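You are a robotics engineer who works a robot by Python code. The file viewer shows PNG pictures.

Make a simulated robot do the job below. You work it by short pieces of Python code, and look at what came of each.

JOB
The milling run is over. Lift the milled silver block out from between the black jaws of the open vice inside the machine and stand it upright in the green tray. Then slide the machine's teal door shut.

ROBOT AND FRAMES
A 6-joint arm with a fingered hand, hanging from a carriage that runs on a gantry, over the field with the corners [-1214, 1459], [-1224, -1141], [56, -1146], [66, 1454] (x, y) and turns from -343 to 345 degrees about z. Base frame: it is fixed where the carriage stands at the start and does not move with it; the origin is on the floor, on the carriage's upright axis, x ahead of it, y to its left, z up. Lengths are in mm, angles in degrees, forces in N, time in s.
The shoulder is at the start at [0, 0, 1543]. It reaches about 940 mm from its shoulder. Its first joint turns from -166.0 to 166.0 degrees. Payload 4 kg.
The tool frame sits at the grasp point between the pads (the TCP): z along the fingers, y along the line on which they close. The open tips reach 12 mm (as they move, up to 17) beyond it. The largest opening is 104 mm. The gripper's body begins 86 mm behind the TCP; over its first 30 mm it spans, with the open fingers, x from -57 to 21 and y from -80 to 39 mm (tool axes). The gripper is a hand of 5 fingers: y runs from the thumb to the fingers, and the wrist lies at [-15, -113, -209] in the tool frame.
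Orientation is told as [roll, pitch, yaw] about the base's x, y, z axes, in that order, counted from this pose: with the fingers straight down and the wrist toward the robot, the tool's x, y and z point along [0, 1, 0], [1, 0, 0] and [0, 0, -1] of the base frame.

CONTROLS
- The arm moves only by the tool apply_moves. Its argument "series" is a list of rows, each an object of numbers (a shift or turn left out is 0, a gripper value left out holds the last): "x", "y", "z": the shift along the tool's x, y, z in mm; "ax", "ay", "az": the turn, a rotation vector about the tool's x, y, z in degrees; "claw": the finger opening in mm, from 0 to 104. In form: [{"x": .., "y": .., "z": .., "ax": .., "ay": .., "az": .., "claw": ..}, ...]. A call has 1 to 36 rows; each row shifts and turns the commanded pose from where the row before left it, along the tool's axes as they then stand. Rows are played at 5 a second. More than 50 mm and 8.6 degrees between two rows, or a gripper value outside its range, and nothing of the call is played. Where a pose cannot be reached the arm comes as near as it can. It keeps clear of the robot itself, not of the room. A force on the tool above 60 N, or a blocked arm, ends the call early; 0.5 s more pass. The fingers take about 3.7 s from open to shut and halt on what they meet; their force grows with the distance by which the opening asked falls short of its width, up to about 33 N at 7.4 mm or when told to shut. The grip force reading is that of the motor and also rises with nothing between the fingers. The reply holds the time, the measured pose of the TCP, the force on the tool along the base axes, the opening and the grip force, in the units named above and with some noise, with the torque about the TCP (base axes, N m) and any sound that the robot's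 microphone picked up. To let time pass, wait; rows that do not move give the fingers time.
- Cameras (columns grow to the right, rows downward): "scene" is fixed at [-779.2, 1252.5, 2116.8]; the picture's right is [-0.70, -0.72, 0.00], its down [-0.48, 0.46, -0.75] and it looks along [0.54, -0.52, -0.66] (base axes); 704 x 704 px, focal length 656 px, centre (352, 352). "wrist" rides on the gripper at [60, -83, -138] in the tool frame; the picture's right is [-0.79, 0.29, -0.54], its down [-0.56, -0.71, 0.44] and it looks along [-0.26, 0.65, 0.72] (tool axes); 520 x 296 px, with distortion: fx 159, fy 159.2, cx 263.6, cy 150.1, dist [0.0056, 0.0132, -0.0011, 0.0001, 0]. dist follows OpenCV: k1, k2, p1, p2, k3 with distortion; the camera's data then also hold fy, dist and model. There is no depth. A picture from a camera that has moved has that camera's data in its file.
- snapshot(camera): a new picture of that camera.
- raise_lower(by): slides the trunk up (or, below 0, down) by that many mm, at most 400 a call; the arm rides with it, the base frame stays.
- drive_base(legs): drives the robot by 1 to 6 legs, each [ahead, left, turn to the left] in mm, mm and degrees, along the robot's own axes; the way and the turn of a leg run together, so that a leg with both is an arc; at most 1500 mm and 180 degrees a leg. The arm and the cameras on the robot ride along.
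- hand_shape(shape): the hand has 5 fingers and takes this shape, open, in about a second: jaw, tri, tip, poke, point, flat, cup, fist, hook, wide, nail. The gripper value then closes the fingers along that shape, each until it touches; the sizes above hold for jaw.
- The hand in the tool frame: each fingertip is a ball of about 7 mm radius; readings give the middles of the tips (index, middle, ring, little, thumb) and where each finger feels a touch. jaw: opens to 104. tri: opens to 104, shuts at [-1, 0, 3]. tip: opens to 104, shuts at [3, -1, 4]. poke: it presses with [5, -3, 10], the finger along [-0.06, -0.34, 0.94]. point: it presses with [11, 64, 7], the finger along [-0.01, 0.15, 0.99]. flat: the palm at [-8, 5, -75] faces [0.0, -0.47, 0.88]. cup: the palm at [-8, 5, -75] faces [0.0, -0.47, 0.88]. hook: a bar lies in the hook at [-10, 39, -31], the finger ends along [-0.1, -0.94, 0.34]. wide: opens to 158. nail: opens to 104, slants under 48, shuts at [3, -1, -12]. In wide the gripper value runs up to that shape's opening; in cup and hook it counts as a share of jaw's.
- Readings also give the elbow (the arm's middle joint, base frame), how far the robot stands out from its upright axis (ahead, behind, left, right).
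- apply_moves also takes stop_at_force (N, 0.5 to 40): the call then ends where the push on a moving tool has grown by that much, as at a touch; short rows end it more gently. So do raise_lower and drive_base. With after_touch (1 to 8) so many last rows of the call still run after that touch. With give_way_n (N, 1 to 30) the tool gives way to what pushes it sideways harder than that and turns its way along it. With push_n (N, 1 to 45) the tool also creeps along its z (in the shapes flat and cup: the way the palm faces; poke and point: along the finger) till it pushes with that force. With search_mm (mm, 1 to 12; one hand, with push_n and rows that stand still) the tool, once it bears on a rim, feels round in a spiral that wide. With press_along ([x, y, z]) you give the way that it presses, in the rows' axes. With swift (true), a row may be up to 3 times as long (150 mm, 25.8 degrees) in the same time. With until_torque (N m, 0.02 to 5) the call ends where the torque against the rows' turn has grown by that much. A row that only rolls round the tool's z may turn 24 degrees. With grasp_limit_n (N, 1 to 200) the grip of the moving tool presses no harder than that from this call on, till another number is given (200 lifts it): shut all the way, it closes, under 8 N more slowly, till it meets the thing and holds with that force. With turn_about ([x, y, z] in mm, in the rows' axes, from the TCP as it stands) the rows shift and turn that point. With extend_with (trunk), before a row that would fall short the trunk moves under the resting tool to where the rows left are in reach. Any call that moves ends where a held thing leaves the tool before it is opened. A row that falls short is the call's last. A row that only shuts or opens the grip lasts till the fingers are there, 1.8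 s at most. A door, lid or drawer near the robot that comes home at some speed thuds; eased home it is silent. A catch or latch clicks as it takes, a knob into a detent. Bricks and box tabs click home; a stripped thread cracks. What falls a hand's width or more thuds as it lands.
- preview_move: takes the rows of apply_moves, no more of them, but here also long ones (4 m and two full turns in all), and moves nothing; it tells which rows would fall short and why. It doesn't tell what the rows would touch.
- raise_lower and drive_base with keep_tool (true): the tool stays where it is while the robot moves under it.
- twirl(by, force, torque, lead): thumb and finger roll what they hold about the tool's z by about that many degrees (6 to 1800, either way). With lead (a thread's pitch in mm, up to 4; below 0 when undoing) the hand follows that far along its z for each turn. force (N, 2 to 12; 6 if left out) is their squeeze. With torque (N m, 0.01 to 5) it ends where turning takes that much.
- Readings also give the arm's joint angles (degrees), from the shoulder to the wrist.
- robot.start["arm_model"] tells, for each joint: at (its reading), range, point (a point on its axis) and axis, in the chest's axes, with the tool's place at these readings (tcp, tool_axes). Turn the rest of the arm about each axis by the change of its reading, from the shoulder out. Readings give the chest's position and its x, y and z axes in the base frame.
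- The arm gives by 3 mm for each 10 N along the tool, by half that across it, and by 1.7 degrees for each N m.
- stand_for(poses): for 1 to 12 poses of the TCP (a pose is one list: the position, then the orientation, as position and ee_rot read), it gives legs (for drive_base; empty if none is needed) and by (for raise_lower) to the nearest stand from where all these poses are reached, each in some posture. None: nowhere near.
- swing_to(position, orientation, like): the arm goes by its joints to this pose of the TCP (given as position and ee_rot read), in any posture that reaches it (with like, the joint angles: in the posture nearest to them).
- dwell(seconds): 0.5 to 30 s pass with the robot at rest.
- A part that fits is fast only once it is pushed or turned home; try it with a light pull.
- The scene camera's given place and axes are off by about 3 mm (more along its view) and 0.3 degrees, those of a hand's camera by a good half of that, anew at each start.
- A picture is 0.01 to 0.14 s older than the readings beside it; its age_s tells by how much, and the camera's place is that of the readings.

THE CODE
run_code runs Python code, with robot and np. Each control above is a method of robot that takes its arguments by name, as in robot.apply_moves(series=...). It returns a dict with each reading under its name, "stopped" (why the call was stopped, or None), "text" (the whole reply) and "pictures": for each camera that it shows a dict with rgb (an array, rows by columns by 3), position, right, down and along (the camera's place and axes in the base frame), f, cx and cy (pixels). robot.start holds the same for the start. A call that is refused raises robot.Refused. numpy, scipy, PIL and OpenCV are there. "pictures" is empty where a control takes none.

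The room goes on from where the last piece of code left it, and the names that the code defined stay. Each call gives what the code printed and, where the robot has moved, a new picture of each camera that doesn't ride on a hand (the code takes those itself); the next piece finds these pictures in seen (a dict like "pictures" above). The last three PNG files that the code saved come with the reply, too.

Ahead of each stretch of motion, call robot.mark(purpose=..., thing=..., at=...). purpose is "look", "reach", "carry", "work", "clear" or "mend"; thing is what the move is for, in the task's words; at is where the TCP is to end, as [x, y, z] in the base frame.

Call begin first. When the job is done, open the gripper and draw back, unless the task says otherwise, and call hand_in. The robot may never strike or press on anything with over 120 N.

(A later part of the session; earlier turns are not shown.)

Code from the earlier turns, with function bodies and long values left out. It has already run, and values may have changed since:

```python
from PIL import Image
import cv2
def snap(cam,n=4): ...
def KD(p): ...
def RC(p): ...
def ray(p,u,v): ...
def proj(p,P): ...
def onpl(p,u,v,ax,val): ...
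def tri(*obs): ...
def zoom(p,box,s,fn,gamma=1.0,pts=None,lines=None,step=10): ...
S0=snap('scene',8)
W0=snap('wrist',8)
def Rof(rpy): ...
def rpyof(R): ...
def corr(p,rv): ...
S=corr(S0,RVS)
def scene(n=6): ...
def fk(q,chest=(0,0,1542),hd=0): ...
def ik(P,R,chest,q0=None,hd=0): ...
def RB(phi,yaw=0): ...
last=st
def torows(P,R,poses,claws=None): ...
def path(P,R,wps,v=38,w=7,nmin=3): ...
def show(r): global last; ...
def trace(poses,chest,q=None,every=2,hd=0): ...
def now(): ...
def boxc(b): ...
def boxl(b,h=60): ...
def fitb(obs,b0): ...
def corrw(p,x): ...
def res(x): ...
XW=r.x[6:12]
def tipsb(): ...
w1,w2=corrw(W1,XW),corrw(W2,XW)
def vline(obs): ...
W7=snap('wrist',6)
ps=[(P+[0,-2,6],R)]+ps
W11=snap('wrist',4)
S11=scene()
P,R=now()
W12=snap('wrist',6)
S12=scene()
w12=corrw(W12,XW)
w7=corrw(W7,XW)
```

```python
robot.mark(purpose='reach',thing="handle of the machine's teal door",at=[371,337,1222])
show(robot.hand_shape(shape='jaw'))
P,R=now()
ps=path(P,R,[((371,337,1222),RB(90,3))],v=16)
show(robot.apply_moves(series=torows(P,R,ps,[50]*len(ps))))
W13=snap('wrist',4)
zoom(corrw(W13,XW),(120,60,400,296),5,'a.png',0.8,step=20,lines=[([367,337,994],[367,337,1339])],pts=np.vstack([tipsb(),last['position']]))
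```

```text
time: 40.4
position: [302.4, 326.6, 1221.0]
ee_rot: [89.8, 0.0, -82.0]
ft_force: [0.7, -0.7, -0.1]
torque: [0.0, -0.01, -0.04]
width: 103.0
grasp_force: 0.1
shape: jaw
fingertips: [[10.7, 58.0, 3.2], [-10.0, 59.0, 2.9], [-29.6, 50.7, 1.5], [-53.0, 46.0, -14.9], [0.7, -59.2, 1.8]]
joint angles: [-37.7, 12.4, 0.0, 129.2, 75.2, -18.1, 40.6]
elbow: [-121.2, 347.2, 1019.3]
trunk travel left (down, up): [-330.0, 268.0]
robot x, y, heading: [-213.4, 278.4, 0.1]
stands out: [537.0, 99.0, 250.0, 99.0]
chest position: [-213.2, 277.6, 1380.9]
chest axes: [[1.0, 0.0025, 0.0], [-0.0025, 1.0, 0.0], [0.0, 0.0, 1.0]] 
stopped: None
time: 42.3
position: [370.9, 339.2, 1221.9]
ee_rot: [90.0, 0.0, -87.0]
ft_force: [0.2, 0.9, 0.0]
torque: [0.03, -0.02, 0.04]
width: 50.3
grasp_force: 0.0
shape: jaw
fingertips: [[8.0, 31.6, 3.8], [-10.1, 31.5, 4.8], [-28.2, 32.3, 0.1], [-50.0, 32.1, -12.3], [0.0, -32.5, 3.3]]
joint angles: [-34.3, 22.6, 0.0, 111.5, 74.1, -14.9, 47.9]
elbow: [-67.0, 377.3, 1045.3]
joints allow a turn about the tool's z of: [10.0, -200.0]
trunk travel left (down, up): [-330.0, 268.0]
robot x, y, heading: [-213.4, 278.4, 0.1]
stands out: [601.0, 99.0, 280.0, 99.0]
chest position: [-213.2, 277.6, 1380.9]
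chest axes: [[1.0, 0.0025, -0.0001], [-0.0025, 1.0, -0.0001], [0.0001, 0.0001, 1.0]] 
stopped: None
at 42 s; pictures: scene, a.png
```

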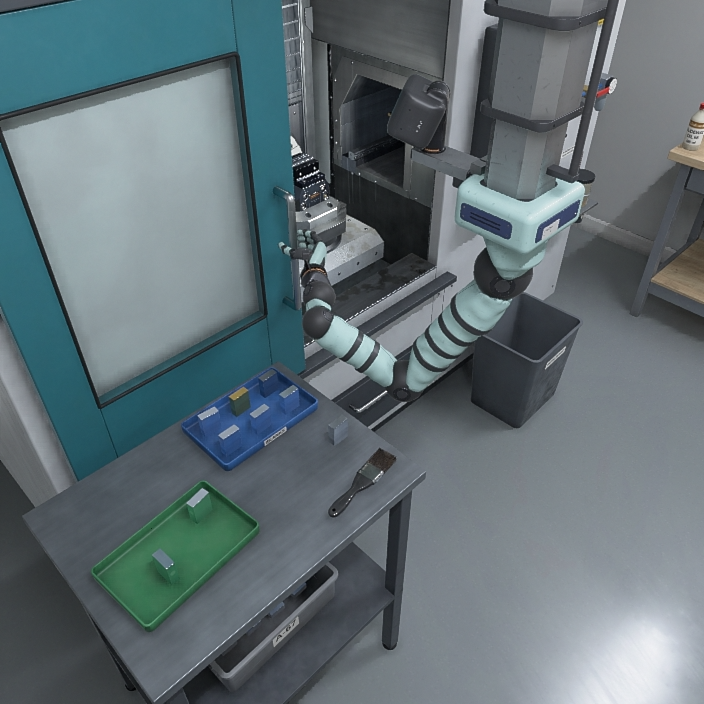

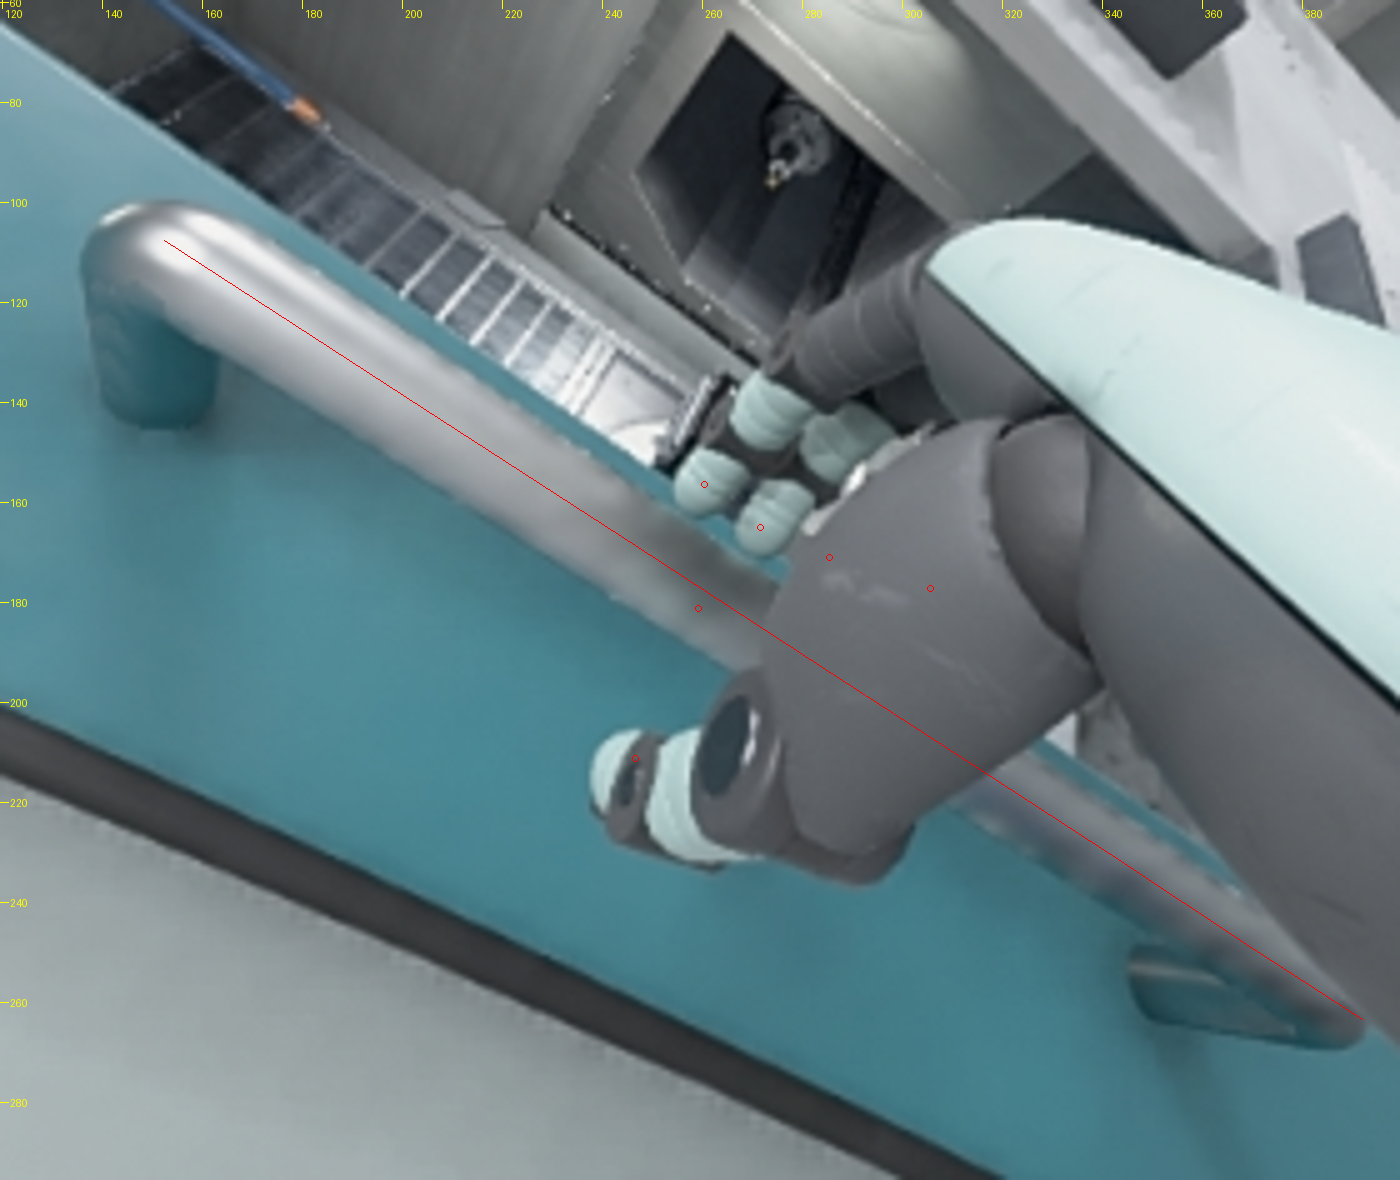

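```python
show(robot.apply_moves(series=[{'y':1.5,'claw':30},{'claw':8},{},{}],grasp_limit_n=30))
W14=snap('wrist',4)
zoom(corrw(W14,XW),(120,60,400,296),4,'a.png',0.8,step=20)
```

```text
time: 44.0
position: [372.0, 335.0, 1221.3]
ee_rot: [89.9, -0.1, -87.1]
ft_force: [1.7, -4.1, -0.8]
mean force: [2.09, -4.61, 0.19]
torque: [-0.16, 0.05, -0.05]
width: 17.4
grasp_force: 29.8
shape: jaw
fingertips: [[6.8, 16.0, 4.2], [-10.5, 17.2, 4.8], [-27.3, 18.3, -0.1], [-45.8, 13.3, -12.2], [0.2, -13.3, 0.9]]
touch: [[7.1, 13.4, 3.2], [-9.9, 13.5, 3.1], [-26.7, 13.3, -0.7], [-45.3, 8.7, -7.8], [0.3, -9.2, 1.2]]
joint angles: [-34.0, 22.6, 0.0, 111.5, 74.0, -14.9, 47.8]
elbow: [-62.7, 376.3, 1047.3]
joints allow a turn about the tool's z of: [10.0, -200.0]
trunk travel left (down, up): [-330.0, 268.0]
robot x, y, heading: [-213.4, 278.4, 0.1]
stands out: [601.0, 98.0, 278.0, 99.0]
chest position: [-213.0, 277.1, 1380.9]
chest axes: [[1.0, 0.0025, 0.0002], [-0.0025, 1.0, -0.0006], [-0.0002, 0.0006, 1.0]] 
stopped: None
at 44 s; pictures: scene, a.png
```

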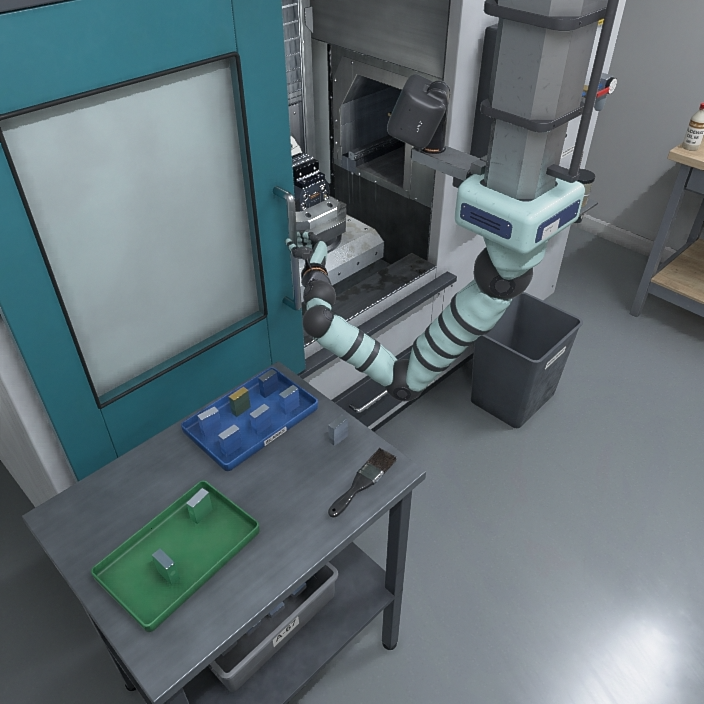

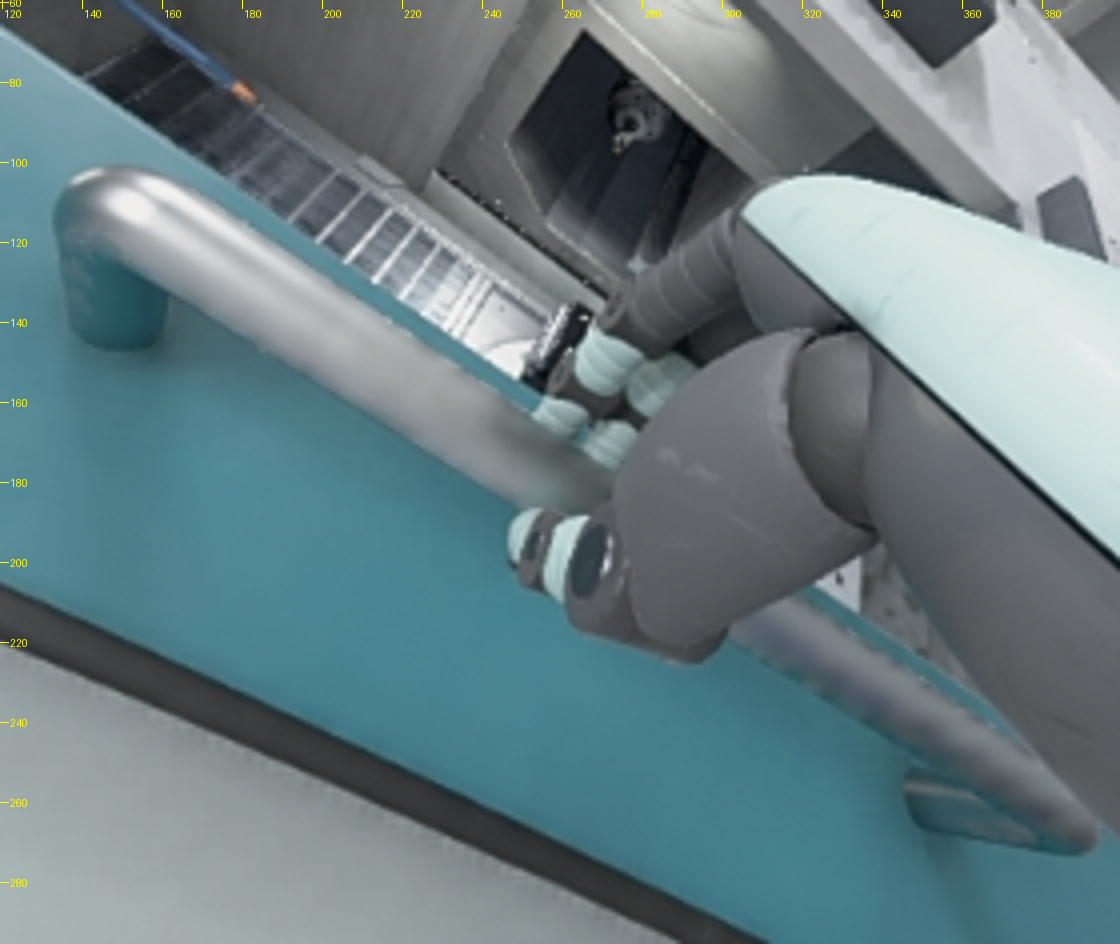

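```python
P,R=now()
robot.mark(purpose='work',thing="machine's teal door",at=[369,-375,1221])
n=36; sp=np.minimum(np.minimum(np.arange(1,n+1),np.arange(n,0,-1))/7,1); s=np.cumsum(sp)/sp.sum()
ps=[(P+t*np.array([-2.3,-605,0]),RB(90,3-8*t)) for t in s]
rows=torows(P,R,ps)
pv=robot.preview_move(series=rows)['text'];print(pv)
if pv.startswith('every'):
    show(robot.apply_moves(series=rows,give_way_n=12))
W15=snap('wrist',6); S15=scene()
zoom(corrw(W15,XW),(0,0,520,296),3,'a.png',0.8,step=20)
zoom(S15,(360,60,520,330),5,'b.png',0.8,step=20)
```

```text
every row is in reach
fingertips at the last pose, as now bent (base frame): [[374.0, -286.0, 1228.0], [374.0, -286.0, 1211.0], [370.0, -286.0, 1194.0], [358.0, -280.0, 1175.0], [374.0, -256.0, 1221.0]]
time: 51.6
position: [374.1, -262.2, 1221.6]
ee_rot: [90.1, -0.2, -94.1]
ft_force: [0.2, 9.8, 2.3]
torque: [-0.05, 0.04, 0.05]
width: 16.6
grasp_force: 29.1
shape: jaw
fingertips: [[6.5, 11.0, 1.9], [-9.9, 11.9, 1.7], [-27.1, 13.1, -1.0], [-45.5, 10.9, -14.0], [0.1, -18.3, 2.2]]
touch: [[7.4, 6.6, -0.3], [-10.5, 7.1, 0.2], [-27.2, 6.5, -1.6], [-44.5, 5.6, -10.6], [0.2, -14.2, 0.3]]
joint angles: [48.0, 37.1, 0.0, 78.1, -7.5, -24.6, 93.0]
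elbow: [-40.2, 85.7, 1103.3]
joints allow a turn about the tool's z of: [50.0, -60.0]
trunk travel left (down, up): [-330.0, 268.0]
robot x, y, heading: [-213.3, 278.4, 0.1]
stands out: [601.0, 100.0, 101.0, 592.0]
chest position: [-212.9, 278.6, 1380.2]
chest axes: [[1.0, 0.0025, 0.0001], [-0.0025, 1.0, 0.0009], [-0.0001, -0.0009, 1.0]] 
stopped: None
at 52 s; pictures: scene, a.png, b.png
```

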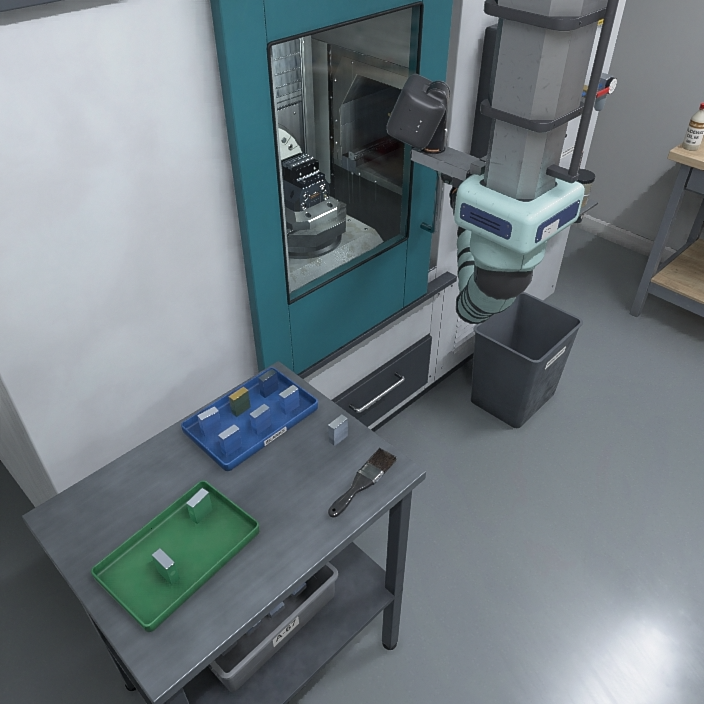

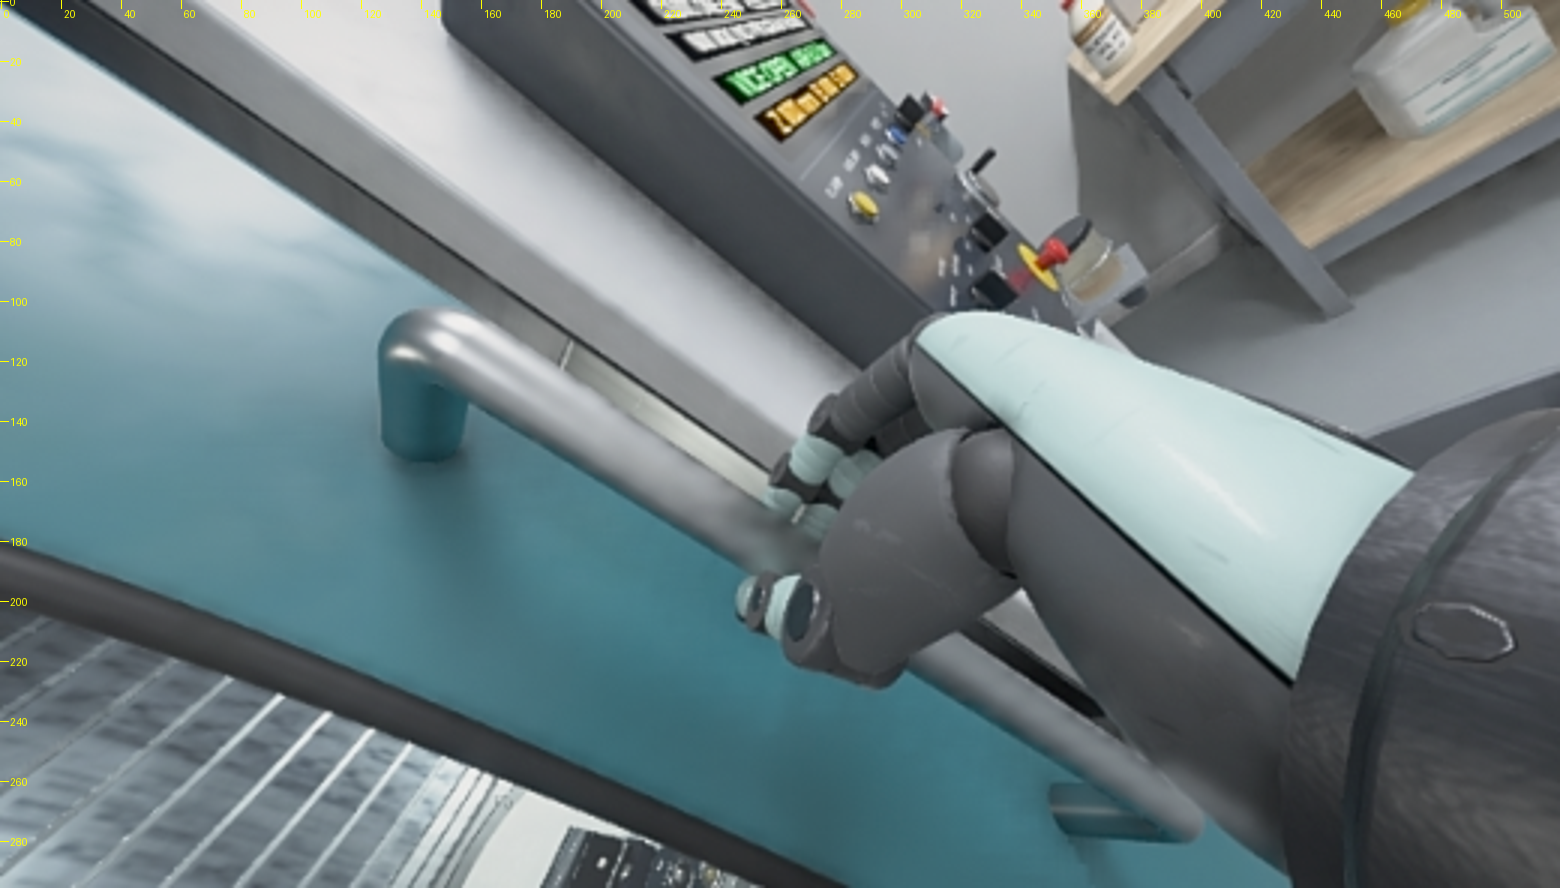

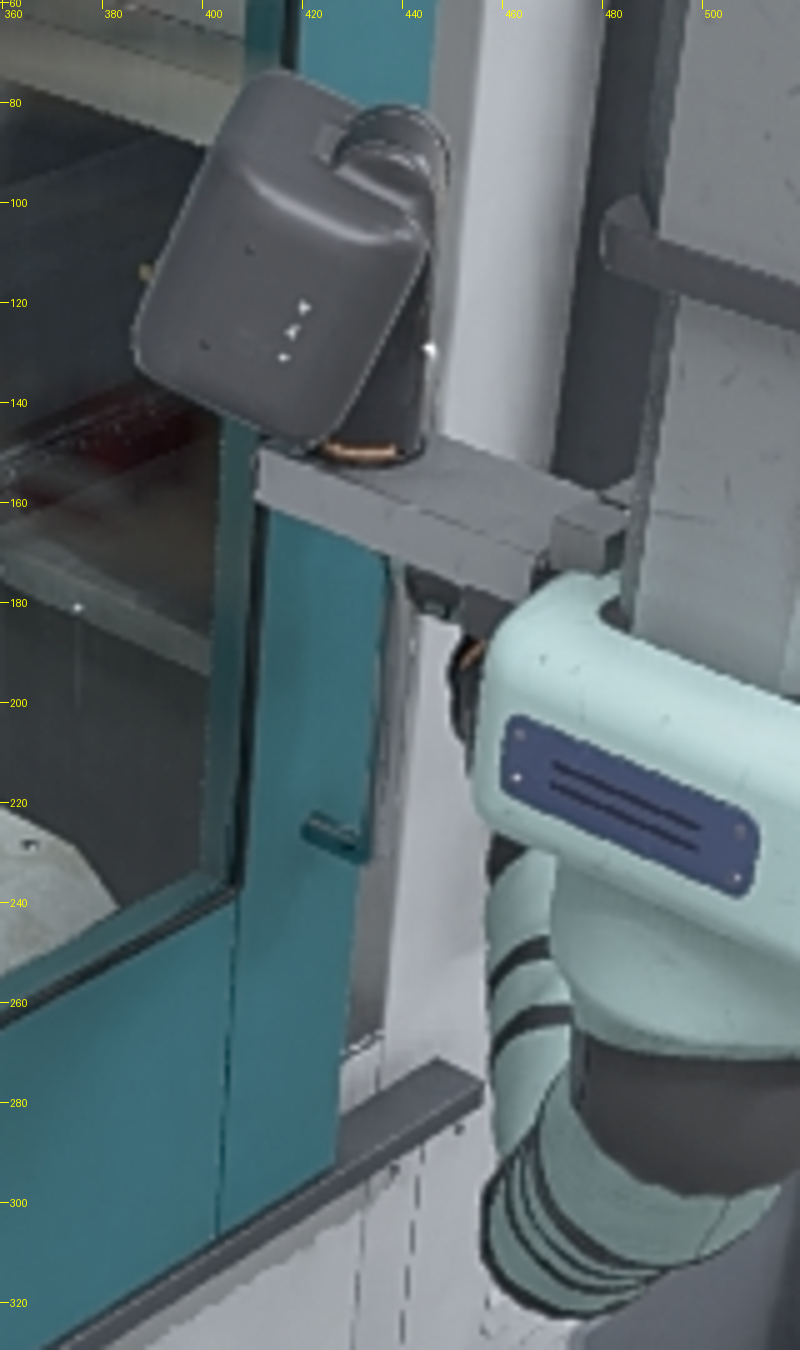

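```python
print('edges',onpl(S,427,285,0,432),onpl(S,235,190,0,432),'jamb',onpl(S,436.5,262,0,475))
P,R=now()
n=30; s=np.arange(1,n+1)/n
ps=[(P+t*np.array([0,-147,0]),RB(90,-4.1-4*t)) for t in s]
rows=torows(P,R,ps)
pv=robot.preview_move(series=rows)['text'];print(pv)
if pv.startswith('every'):
    show(robot.apply_moves(series=rows,stop_at_force=12))
W16=snap('wrist',6); S16=scene()
zoom(corrw(W16,XW),(0,0,520,296),3,'a.png',0.8,step=20)
zoom(S16,(360,60,520,330),5,'b.png',0.8,step=20)
```

```text
edges [ 432.   -327.34  717.52] [ 432.    449.95 1379.02] jamb [ 475.   -428.21  750.84]
every row is in reach
fingertips at the last pose, as now bent (base frame): [[371.0, -427.0, 1226.0], [371.0, -428.0, 1210.0], [368.0, -428.0, 1193.0], [356.0, -425.0, 1175.0], [375.0, -398.0, 1220.0]]
time: 57.8
position: [376.1, -391.3, 1221.2]
ee_rot: [90.0, -0.1, -97.3]
ft_force: [3.9, 4.1, -1.8]
torque: [-0.12, 0.1, -0.05]
width: 15.3
grasp_force: 29.4
shape: jaw
fingertips: [[6.4, 10.1, 1.9], [-10.3, 11.0, 1.7], [-26.8, 11.8, 0.2], [-46.0, 12.9, -11.7], [-1.3, -15.4, 1.6]]
touch: [[5.8, 7.6, -0.9], [-9.9, 6.7, -0.6], [-27.2, 8.0, -3.5], [-46.1, 8.3, -11.0], [-0.9, -12.4, -3.2]]
joint angles: [54.4, 57.2, 0.0, 39.3, -10.1, -6.3, 91.0]
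elbow: [-16.6, 2.4, 1206.9]
joints allow a turn about the tool's z of: [50.0, -20.0]
trunk travel left (down, up): [-330.0, 268.0]
robot x, y, heading: [-213.3, 278.2, 0.1]
stands out: [604.0, 99.0, 101.0, 718.0]
chest position: [-212.7, 278.2, 1380.1]
chest axes: [[1.0, 0.0022, 0.0003], [-0.0022, 1.0, 0.0006], [-0.0003, -0.0006, 1.0]]
heard: click
stopped in row 28: the force on the tool changed by as much as was asked; the commanded pose now lies on the row's line, as far along as the tool got 
stopped: stopped in row 28: the force on the tool changed by as much as was asked; the commanded pose now lies on the row's line, as far along as the tool got
at 58 s; pictures: scene, a.png, b.png
```

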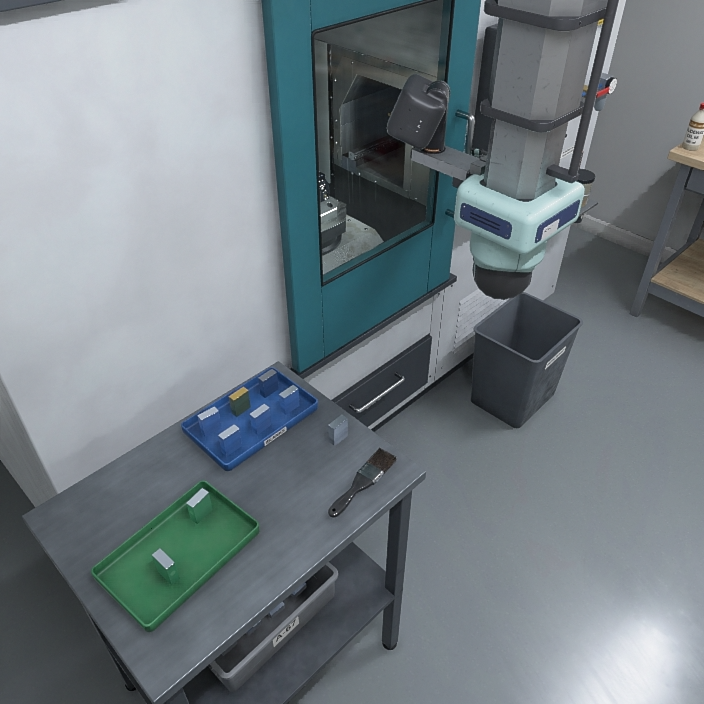

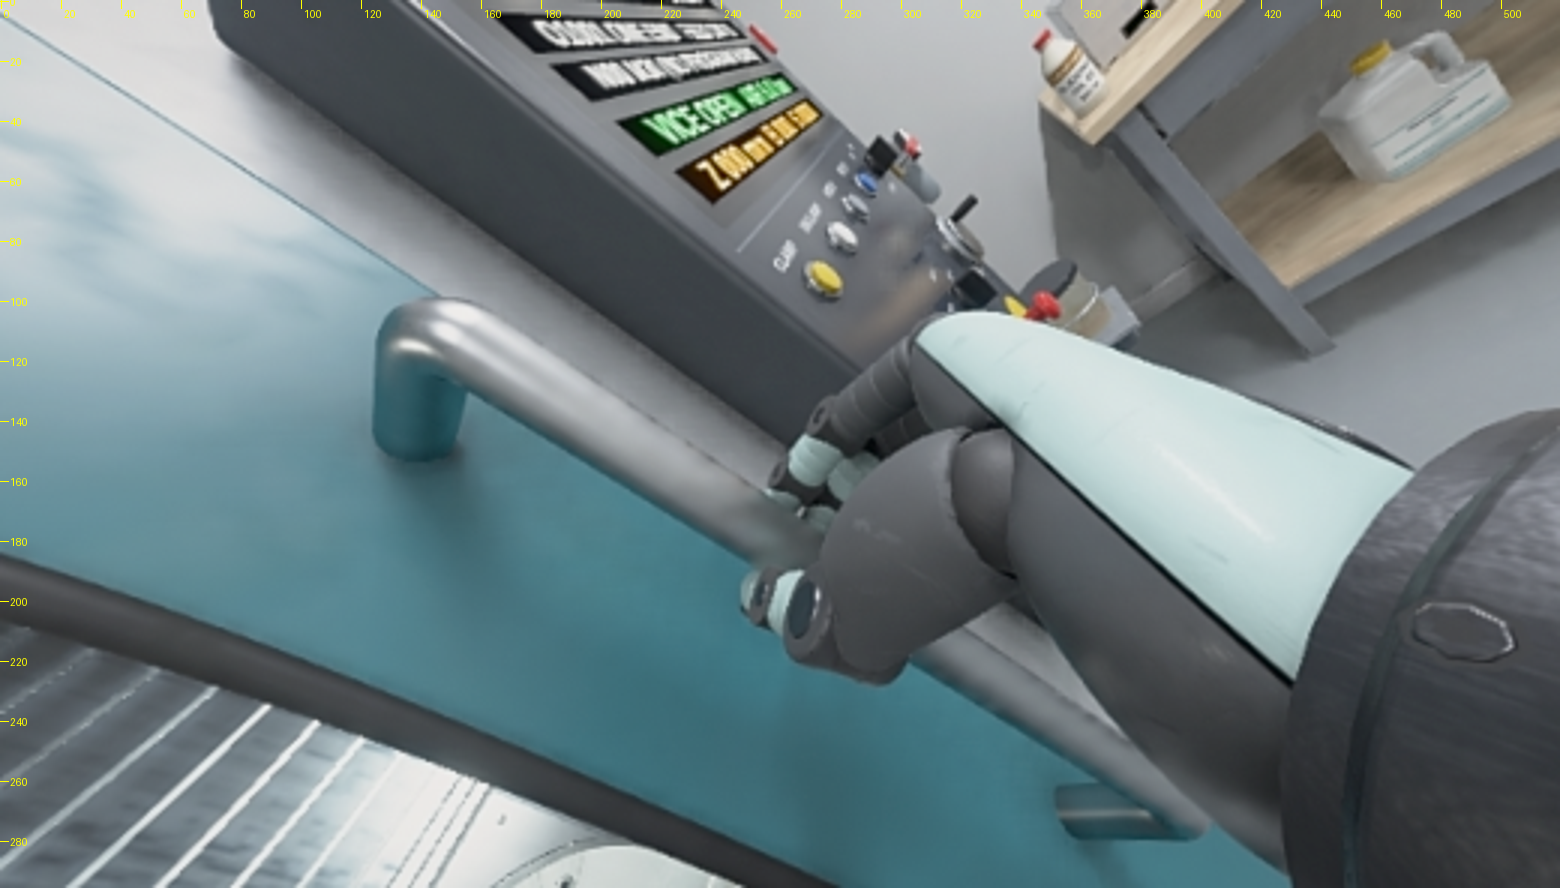

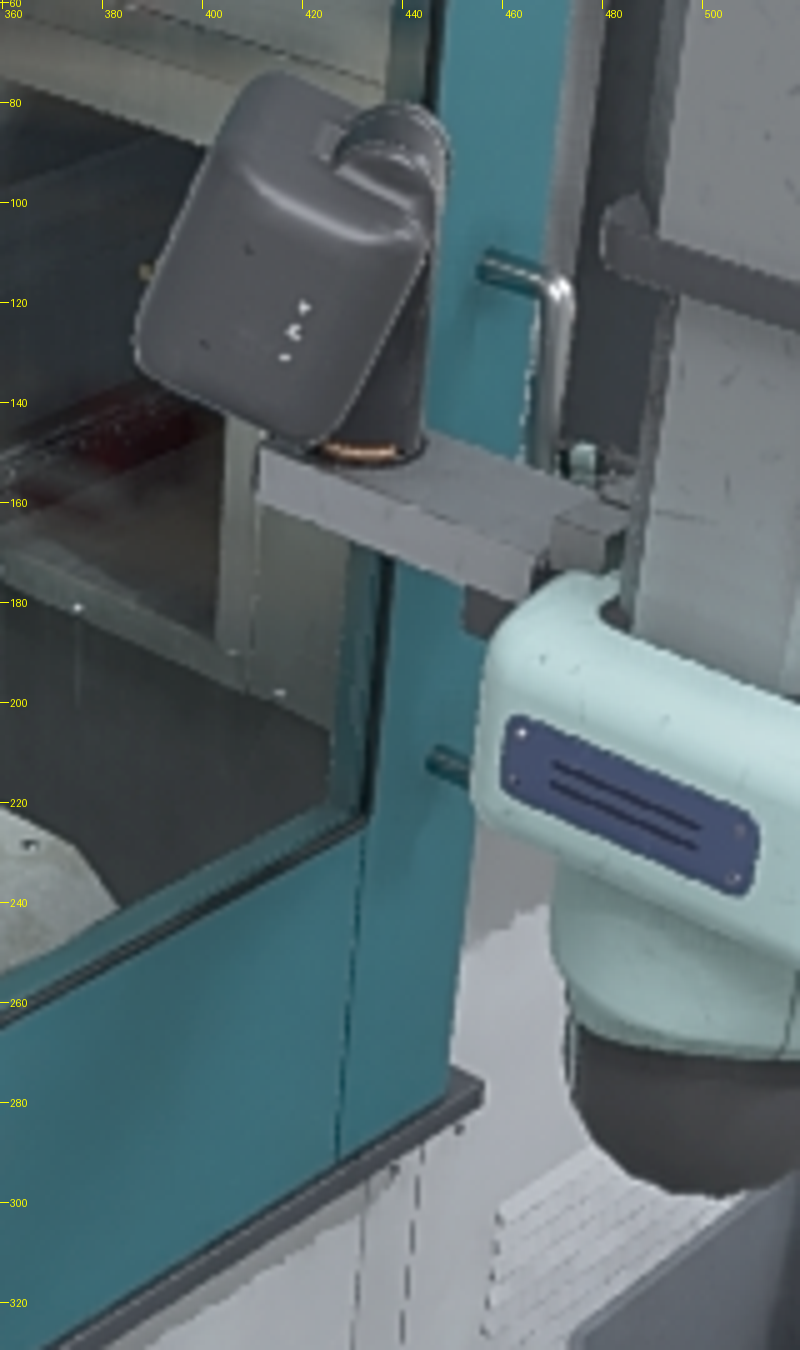

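```python
print('door edge before',onpl(S,449.3,272,0,432))
P,R=now()
tgt=np.array([235,-375,1250.]); Rt=RB(92,-17)
robot.mark(purpose='clear',thing="handle of the machine's teal door",at=tgt.tolist())
ps=path(P,R,[(P-45*R[:,2]+[0,0,5],R),(tgt,Rt)],v=28)
show(robot.apply_moves(series=[{'claw':52}]+torows(P,R,ps,[104]*len(ps))))
W17=snap('wrist',8); S17=scene()
zoom(W17,(0,0,520,296),3,'a.png',0.8,step=20)
D=onpl(S,560,35,0,385); print(D,proj(W17,D))
ys=np.linspace(-520,-950,860); zs=np.linspace(1560,1250,620); Y,Z=np.meshgrid(ys,zs)
uv=proj(corrw(W17,XW),np.c_[np.full(Y.size,385),Y.ravel(),Z.ravel()]).astype(np.float32).reshape(*Y.shape,2)
Image.fromarray(cv2.remap(W17['rgb'],uv[...,0],uv[...,1],cv2.INTER_CUBIC)).save('b.png')
Image.fromarray(np.hstack([S0['rgb'][350:650,70:430],S17['rgb'][350:650,70:430]])).resize((1440,600),Image.LANCZOS).save('c.png')
for s_ in (S16,S17): print(s_['rgb'][200,274:286,0])
```

```text
door edge before [ 432.   -456.88  713.08]
time: 62.4
position: [234.7, -377.5, 1250.3]
ee_rot: [91.9, 0.1, -107.4]
ft_force: [0.1, -0.9, -0.2]
torque: [0.01, 0.0, 0.02]
width: 97.9
grasp_force: 0.1
shape: jaw
fingertips: [[10.5, 57.9, 2.6], [-9.3, 59.3, 4.0], [-30.8, 59.0, 0.0], [-54.8, 55.3, -17.7], [-0.4, -59.1, 1.4]]
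joint angles: [60.9, 37.5, 0.0, 81.5, -7.2, -27.3, 94.8]
elbow: [-85.0, 54.2, 1105.0]
joints allow a turn about the tool's z of: [50.0, -70.0]
trunk travel left (down, up): [-330.0, 268.0]
robot x, y, heading: [-213.4, 278.4, 0.1]
stands out: [474.0, 96.0, 101.0, 725.0]
chest position: [-212.6, 275.9, 1380.5]
chest axes: [[1.0, 0.0025, -0.0001], [-0.0025, 1.0, -0.0001], [0.0001, 0.0001, 1.0]] 
stopped: None
[ 385.   -850.93 1482.49] [[203.36  81.98]]
[107 104 102 101  54  42  43  43  43  45  43  43]
[107 104 102 101  54  42  44  44  44  44  43  43]
at 64 s; pictures: scene, a.png, b.png, c.png
```

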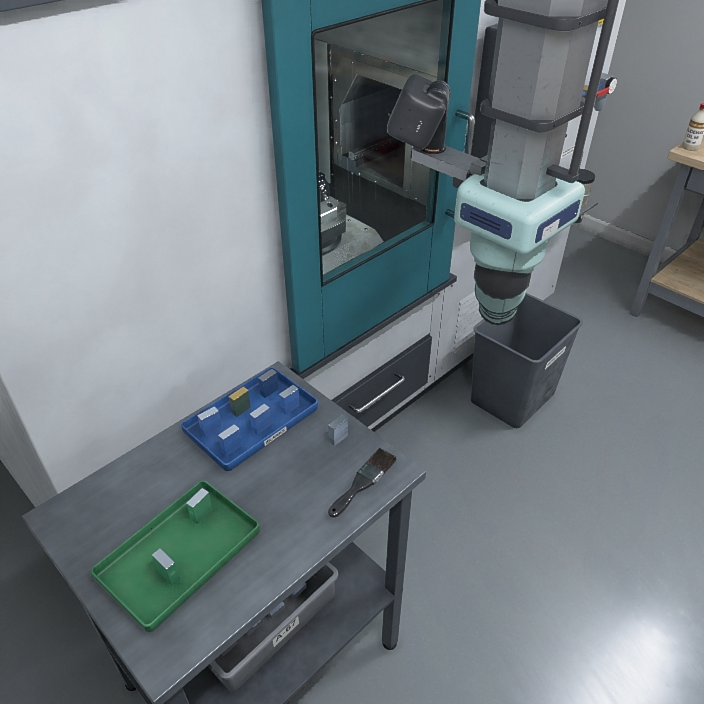

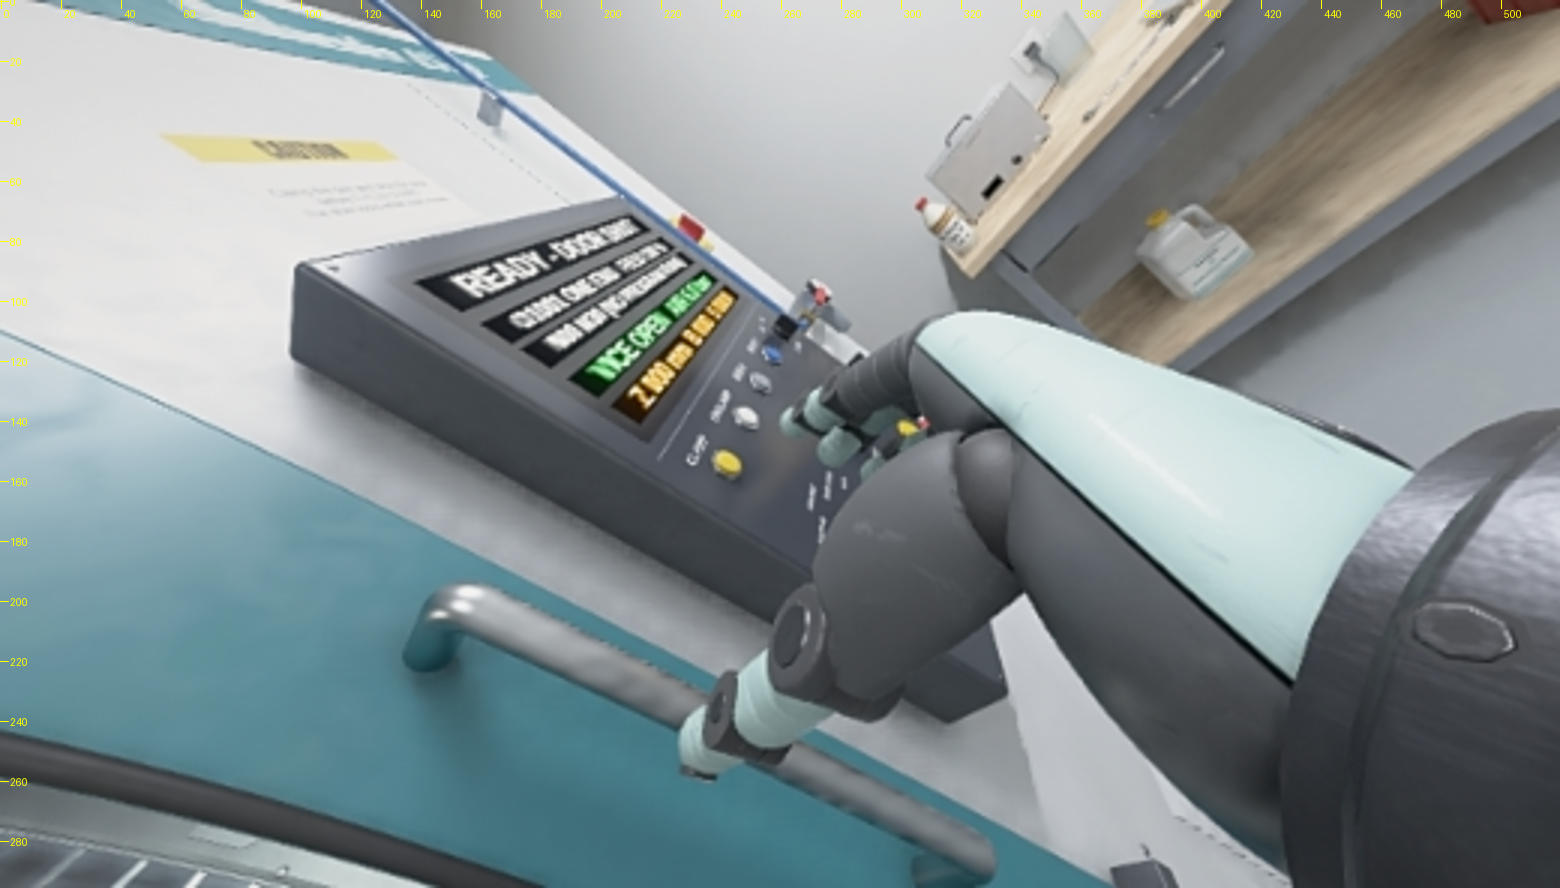

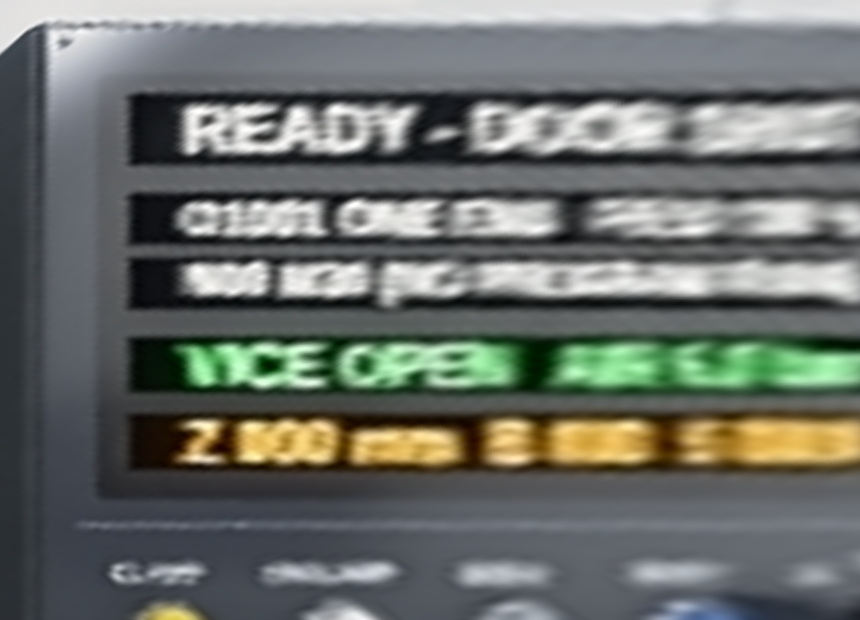

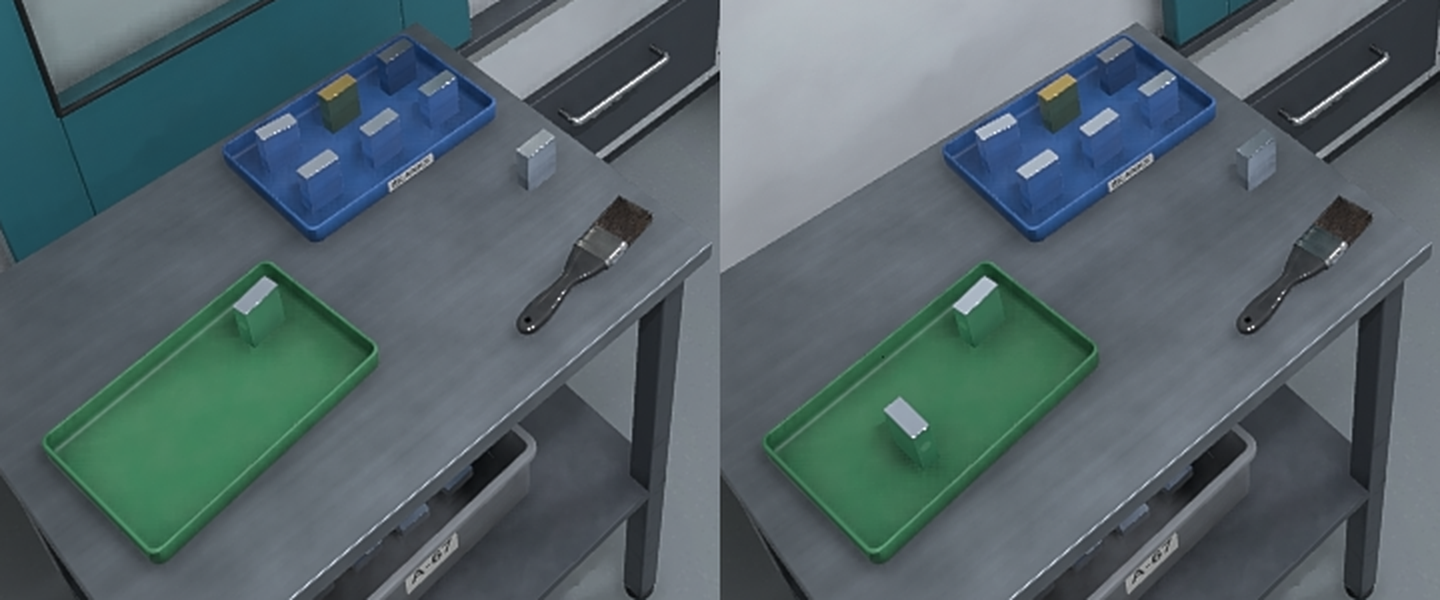

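Request:
hand_in()

```text
Handed in.
```

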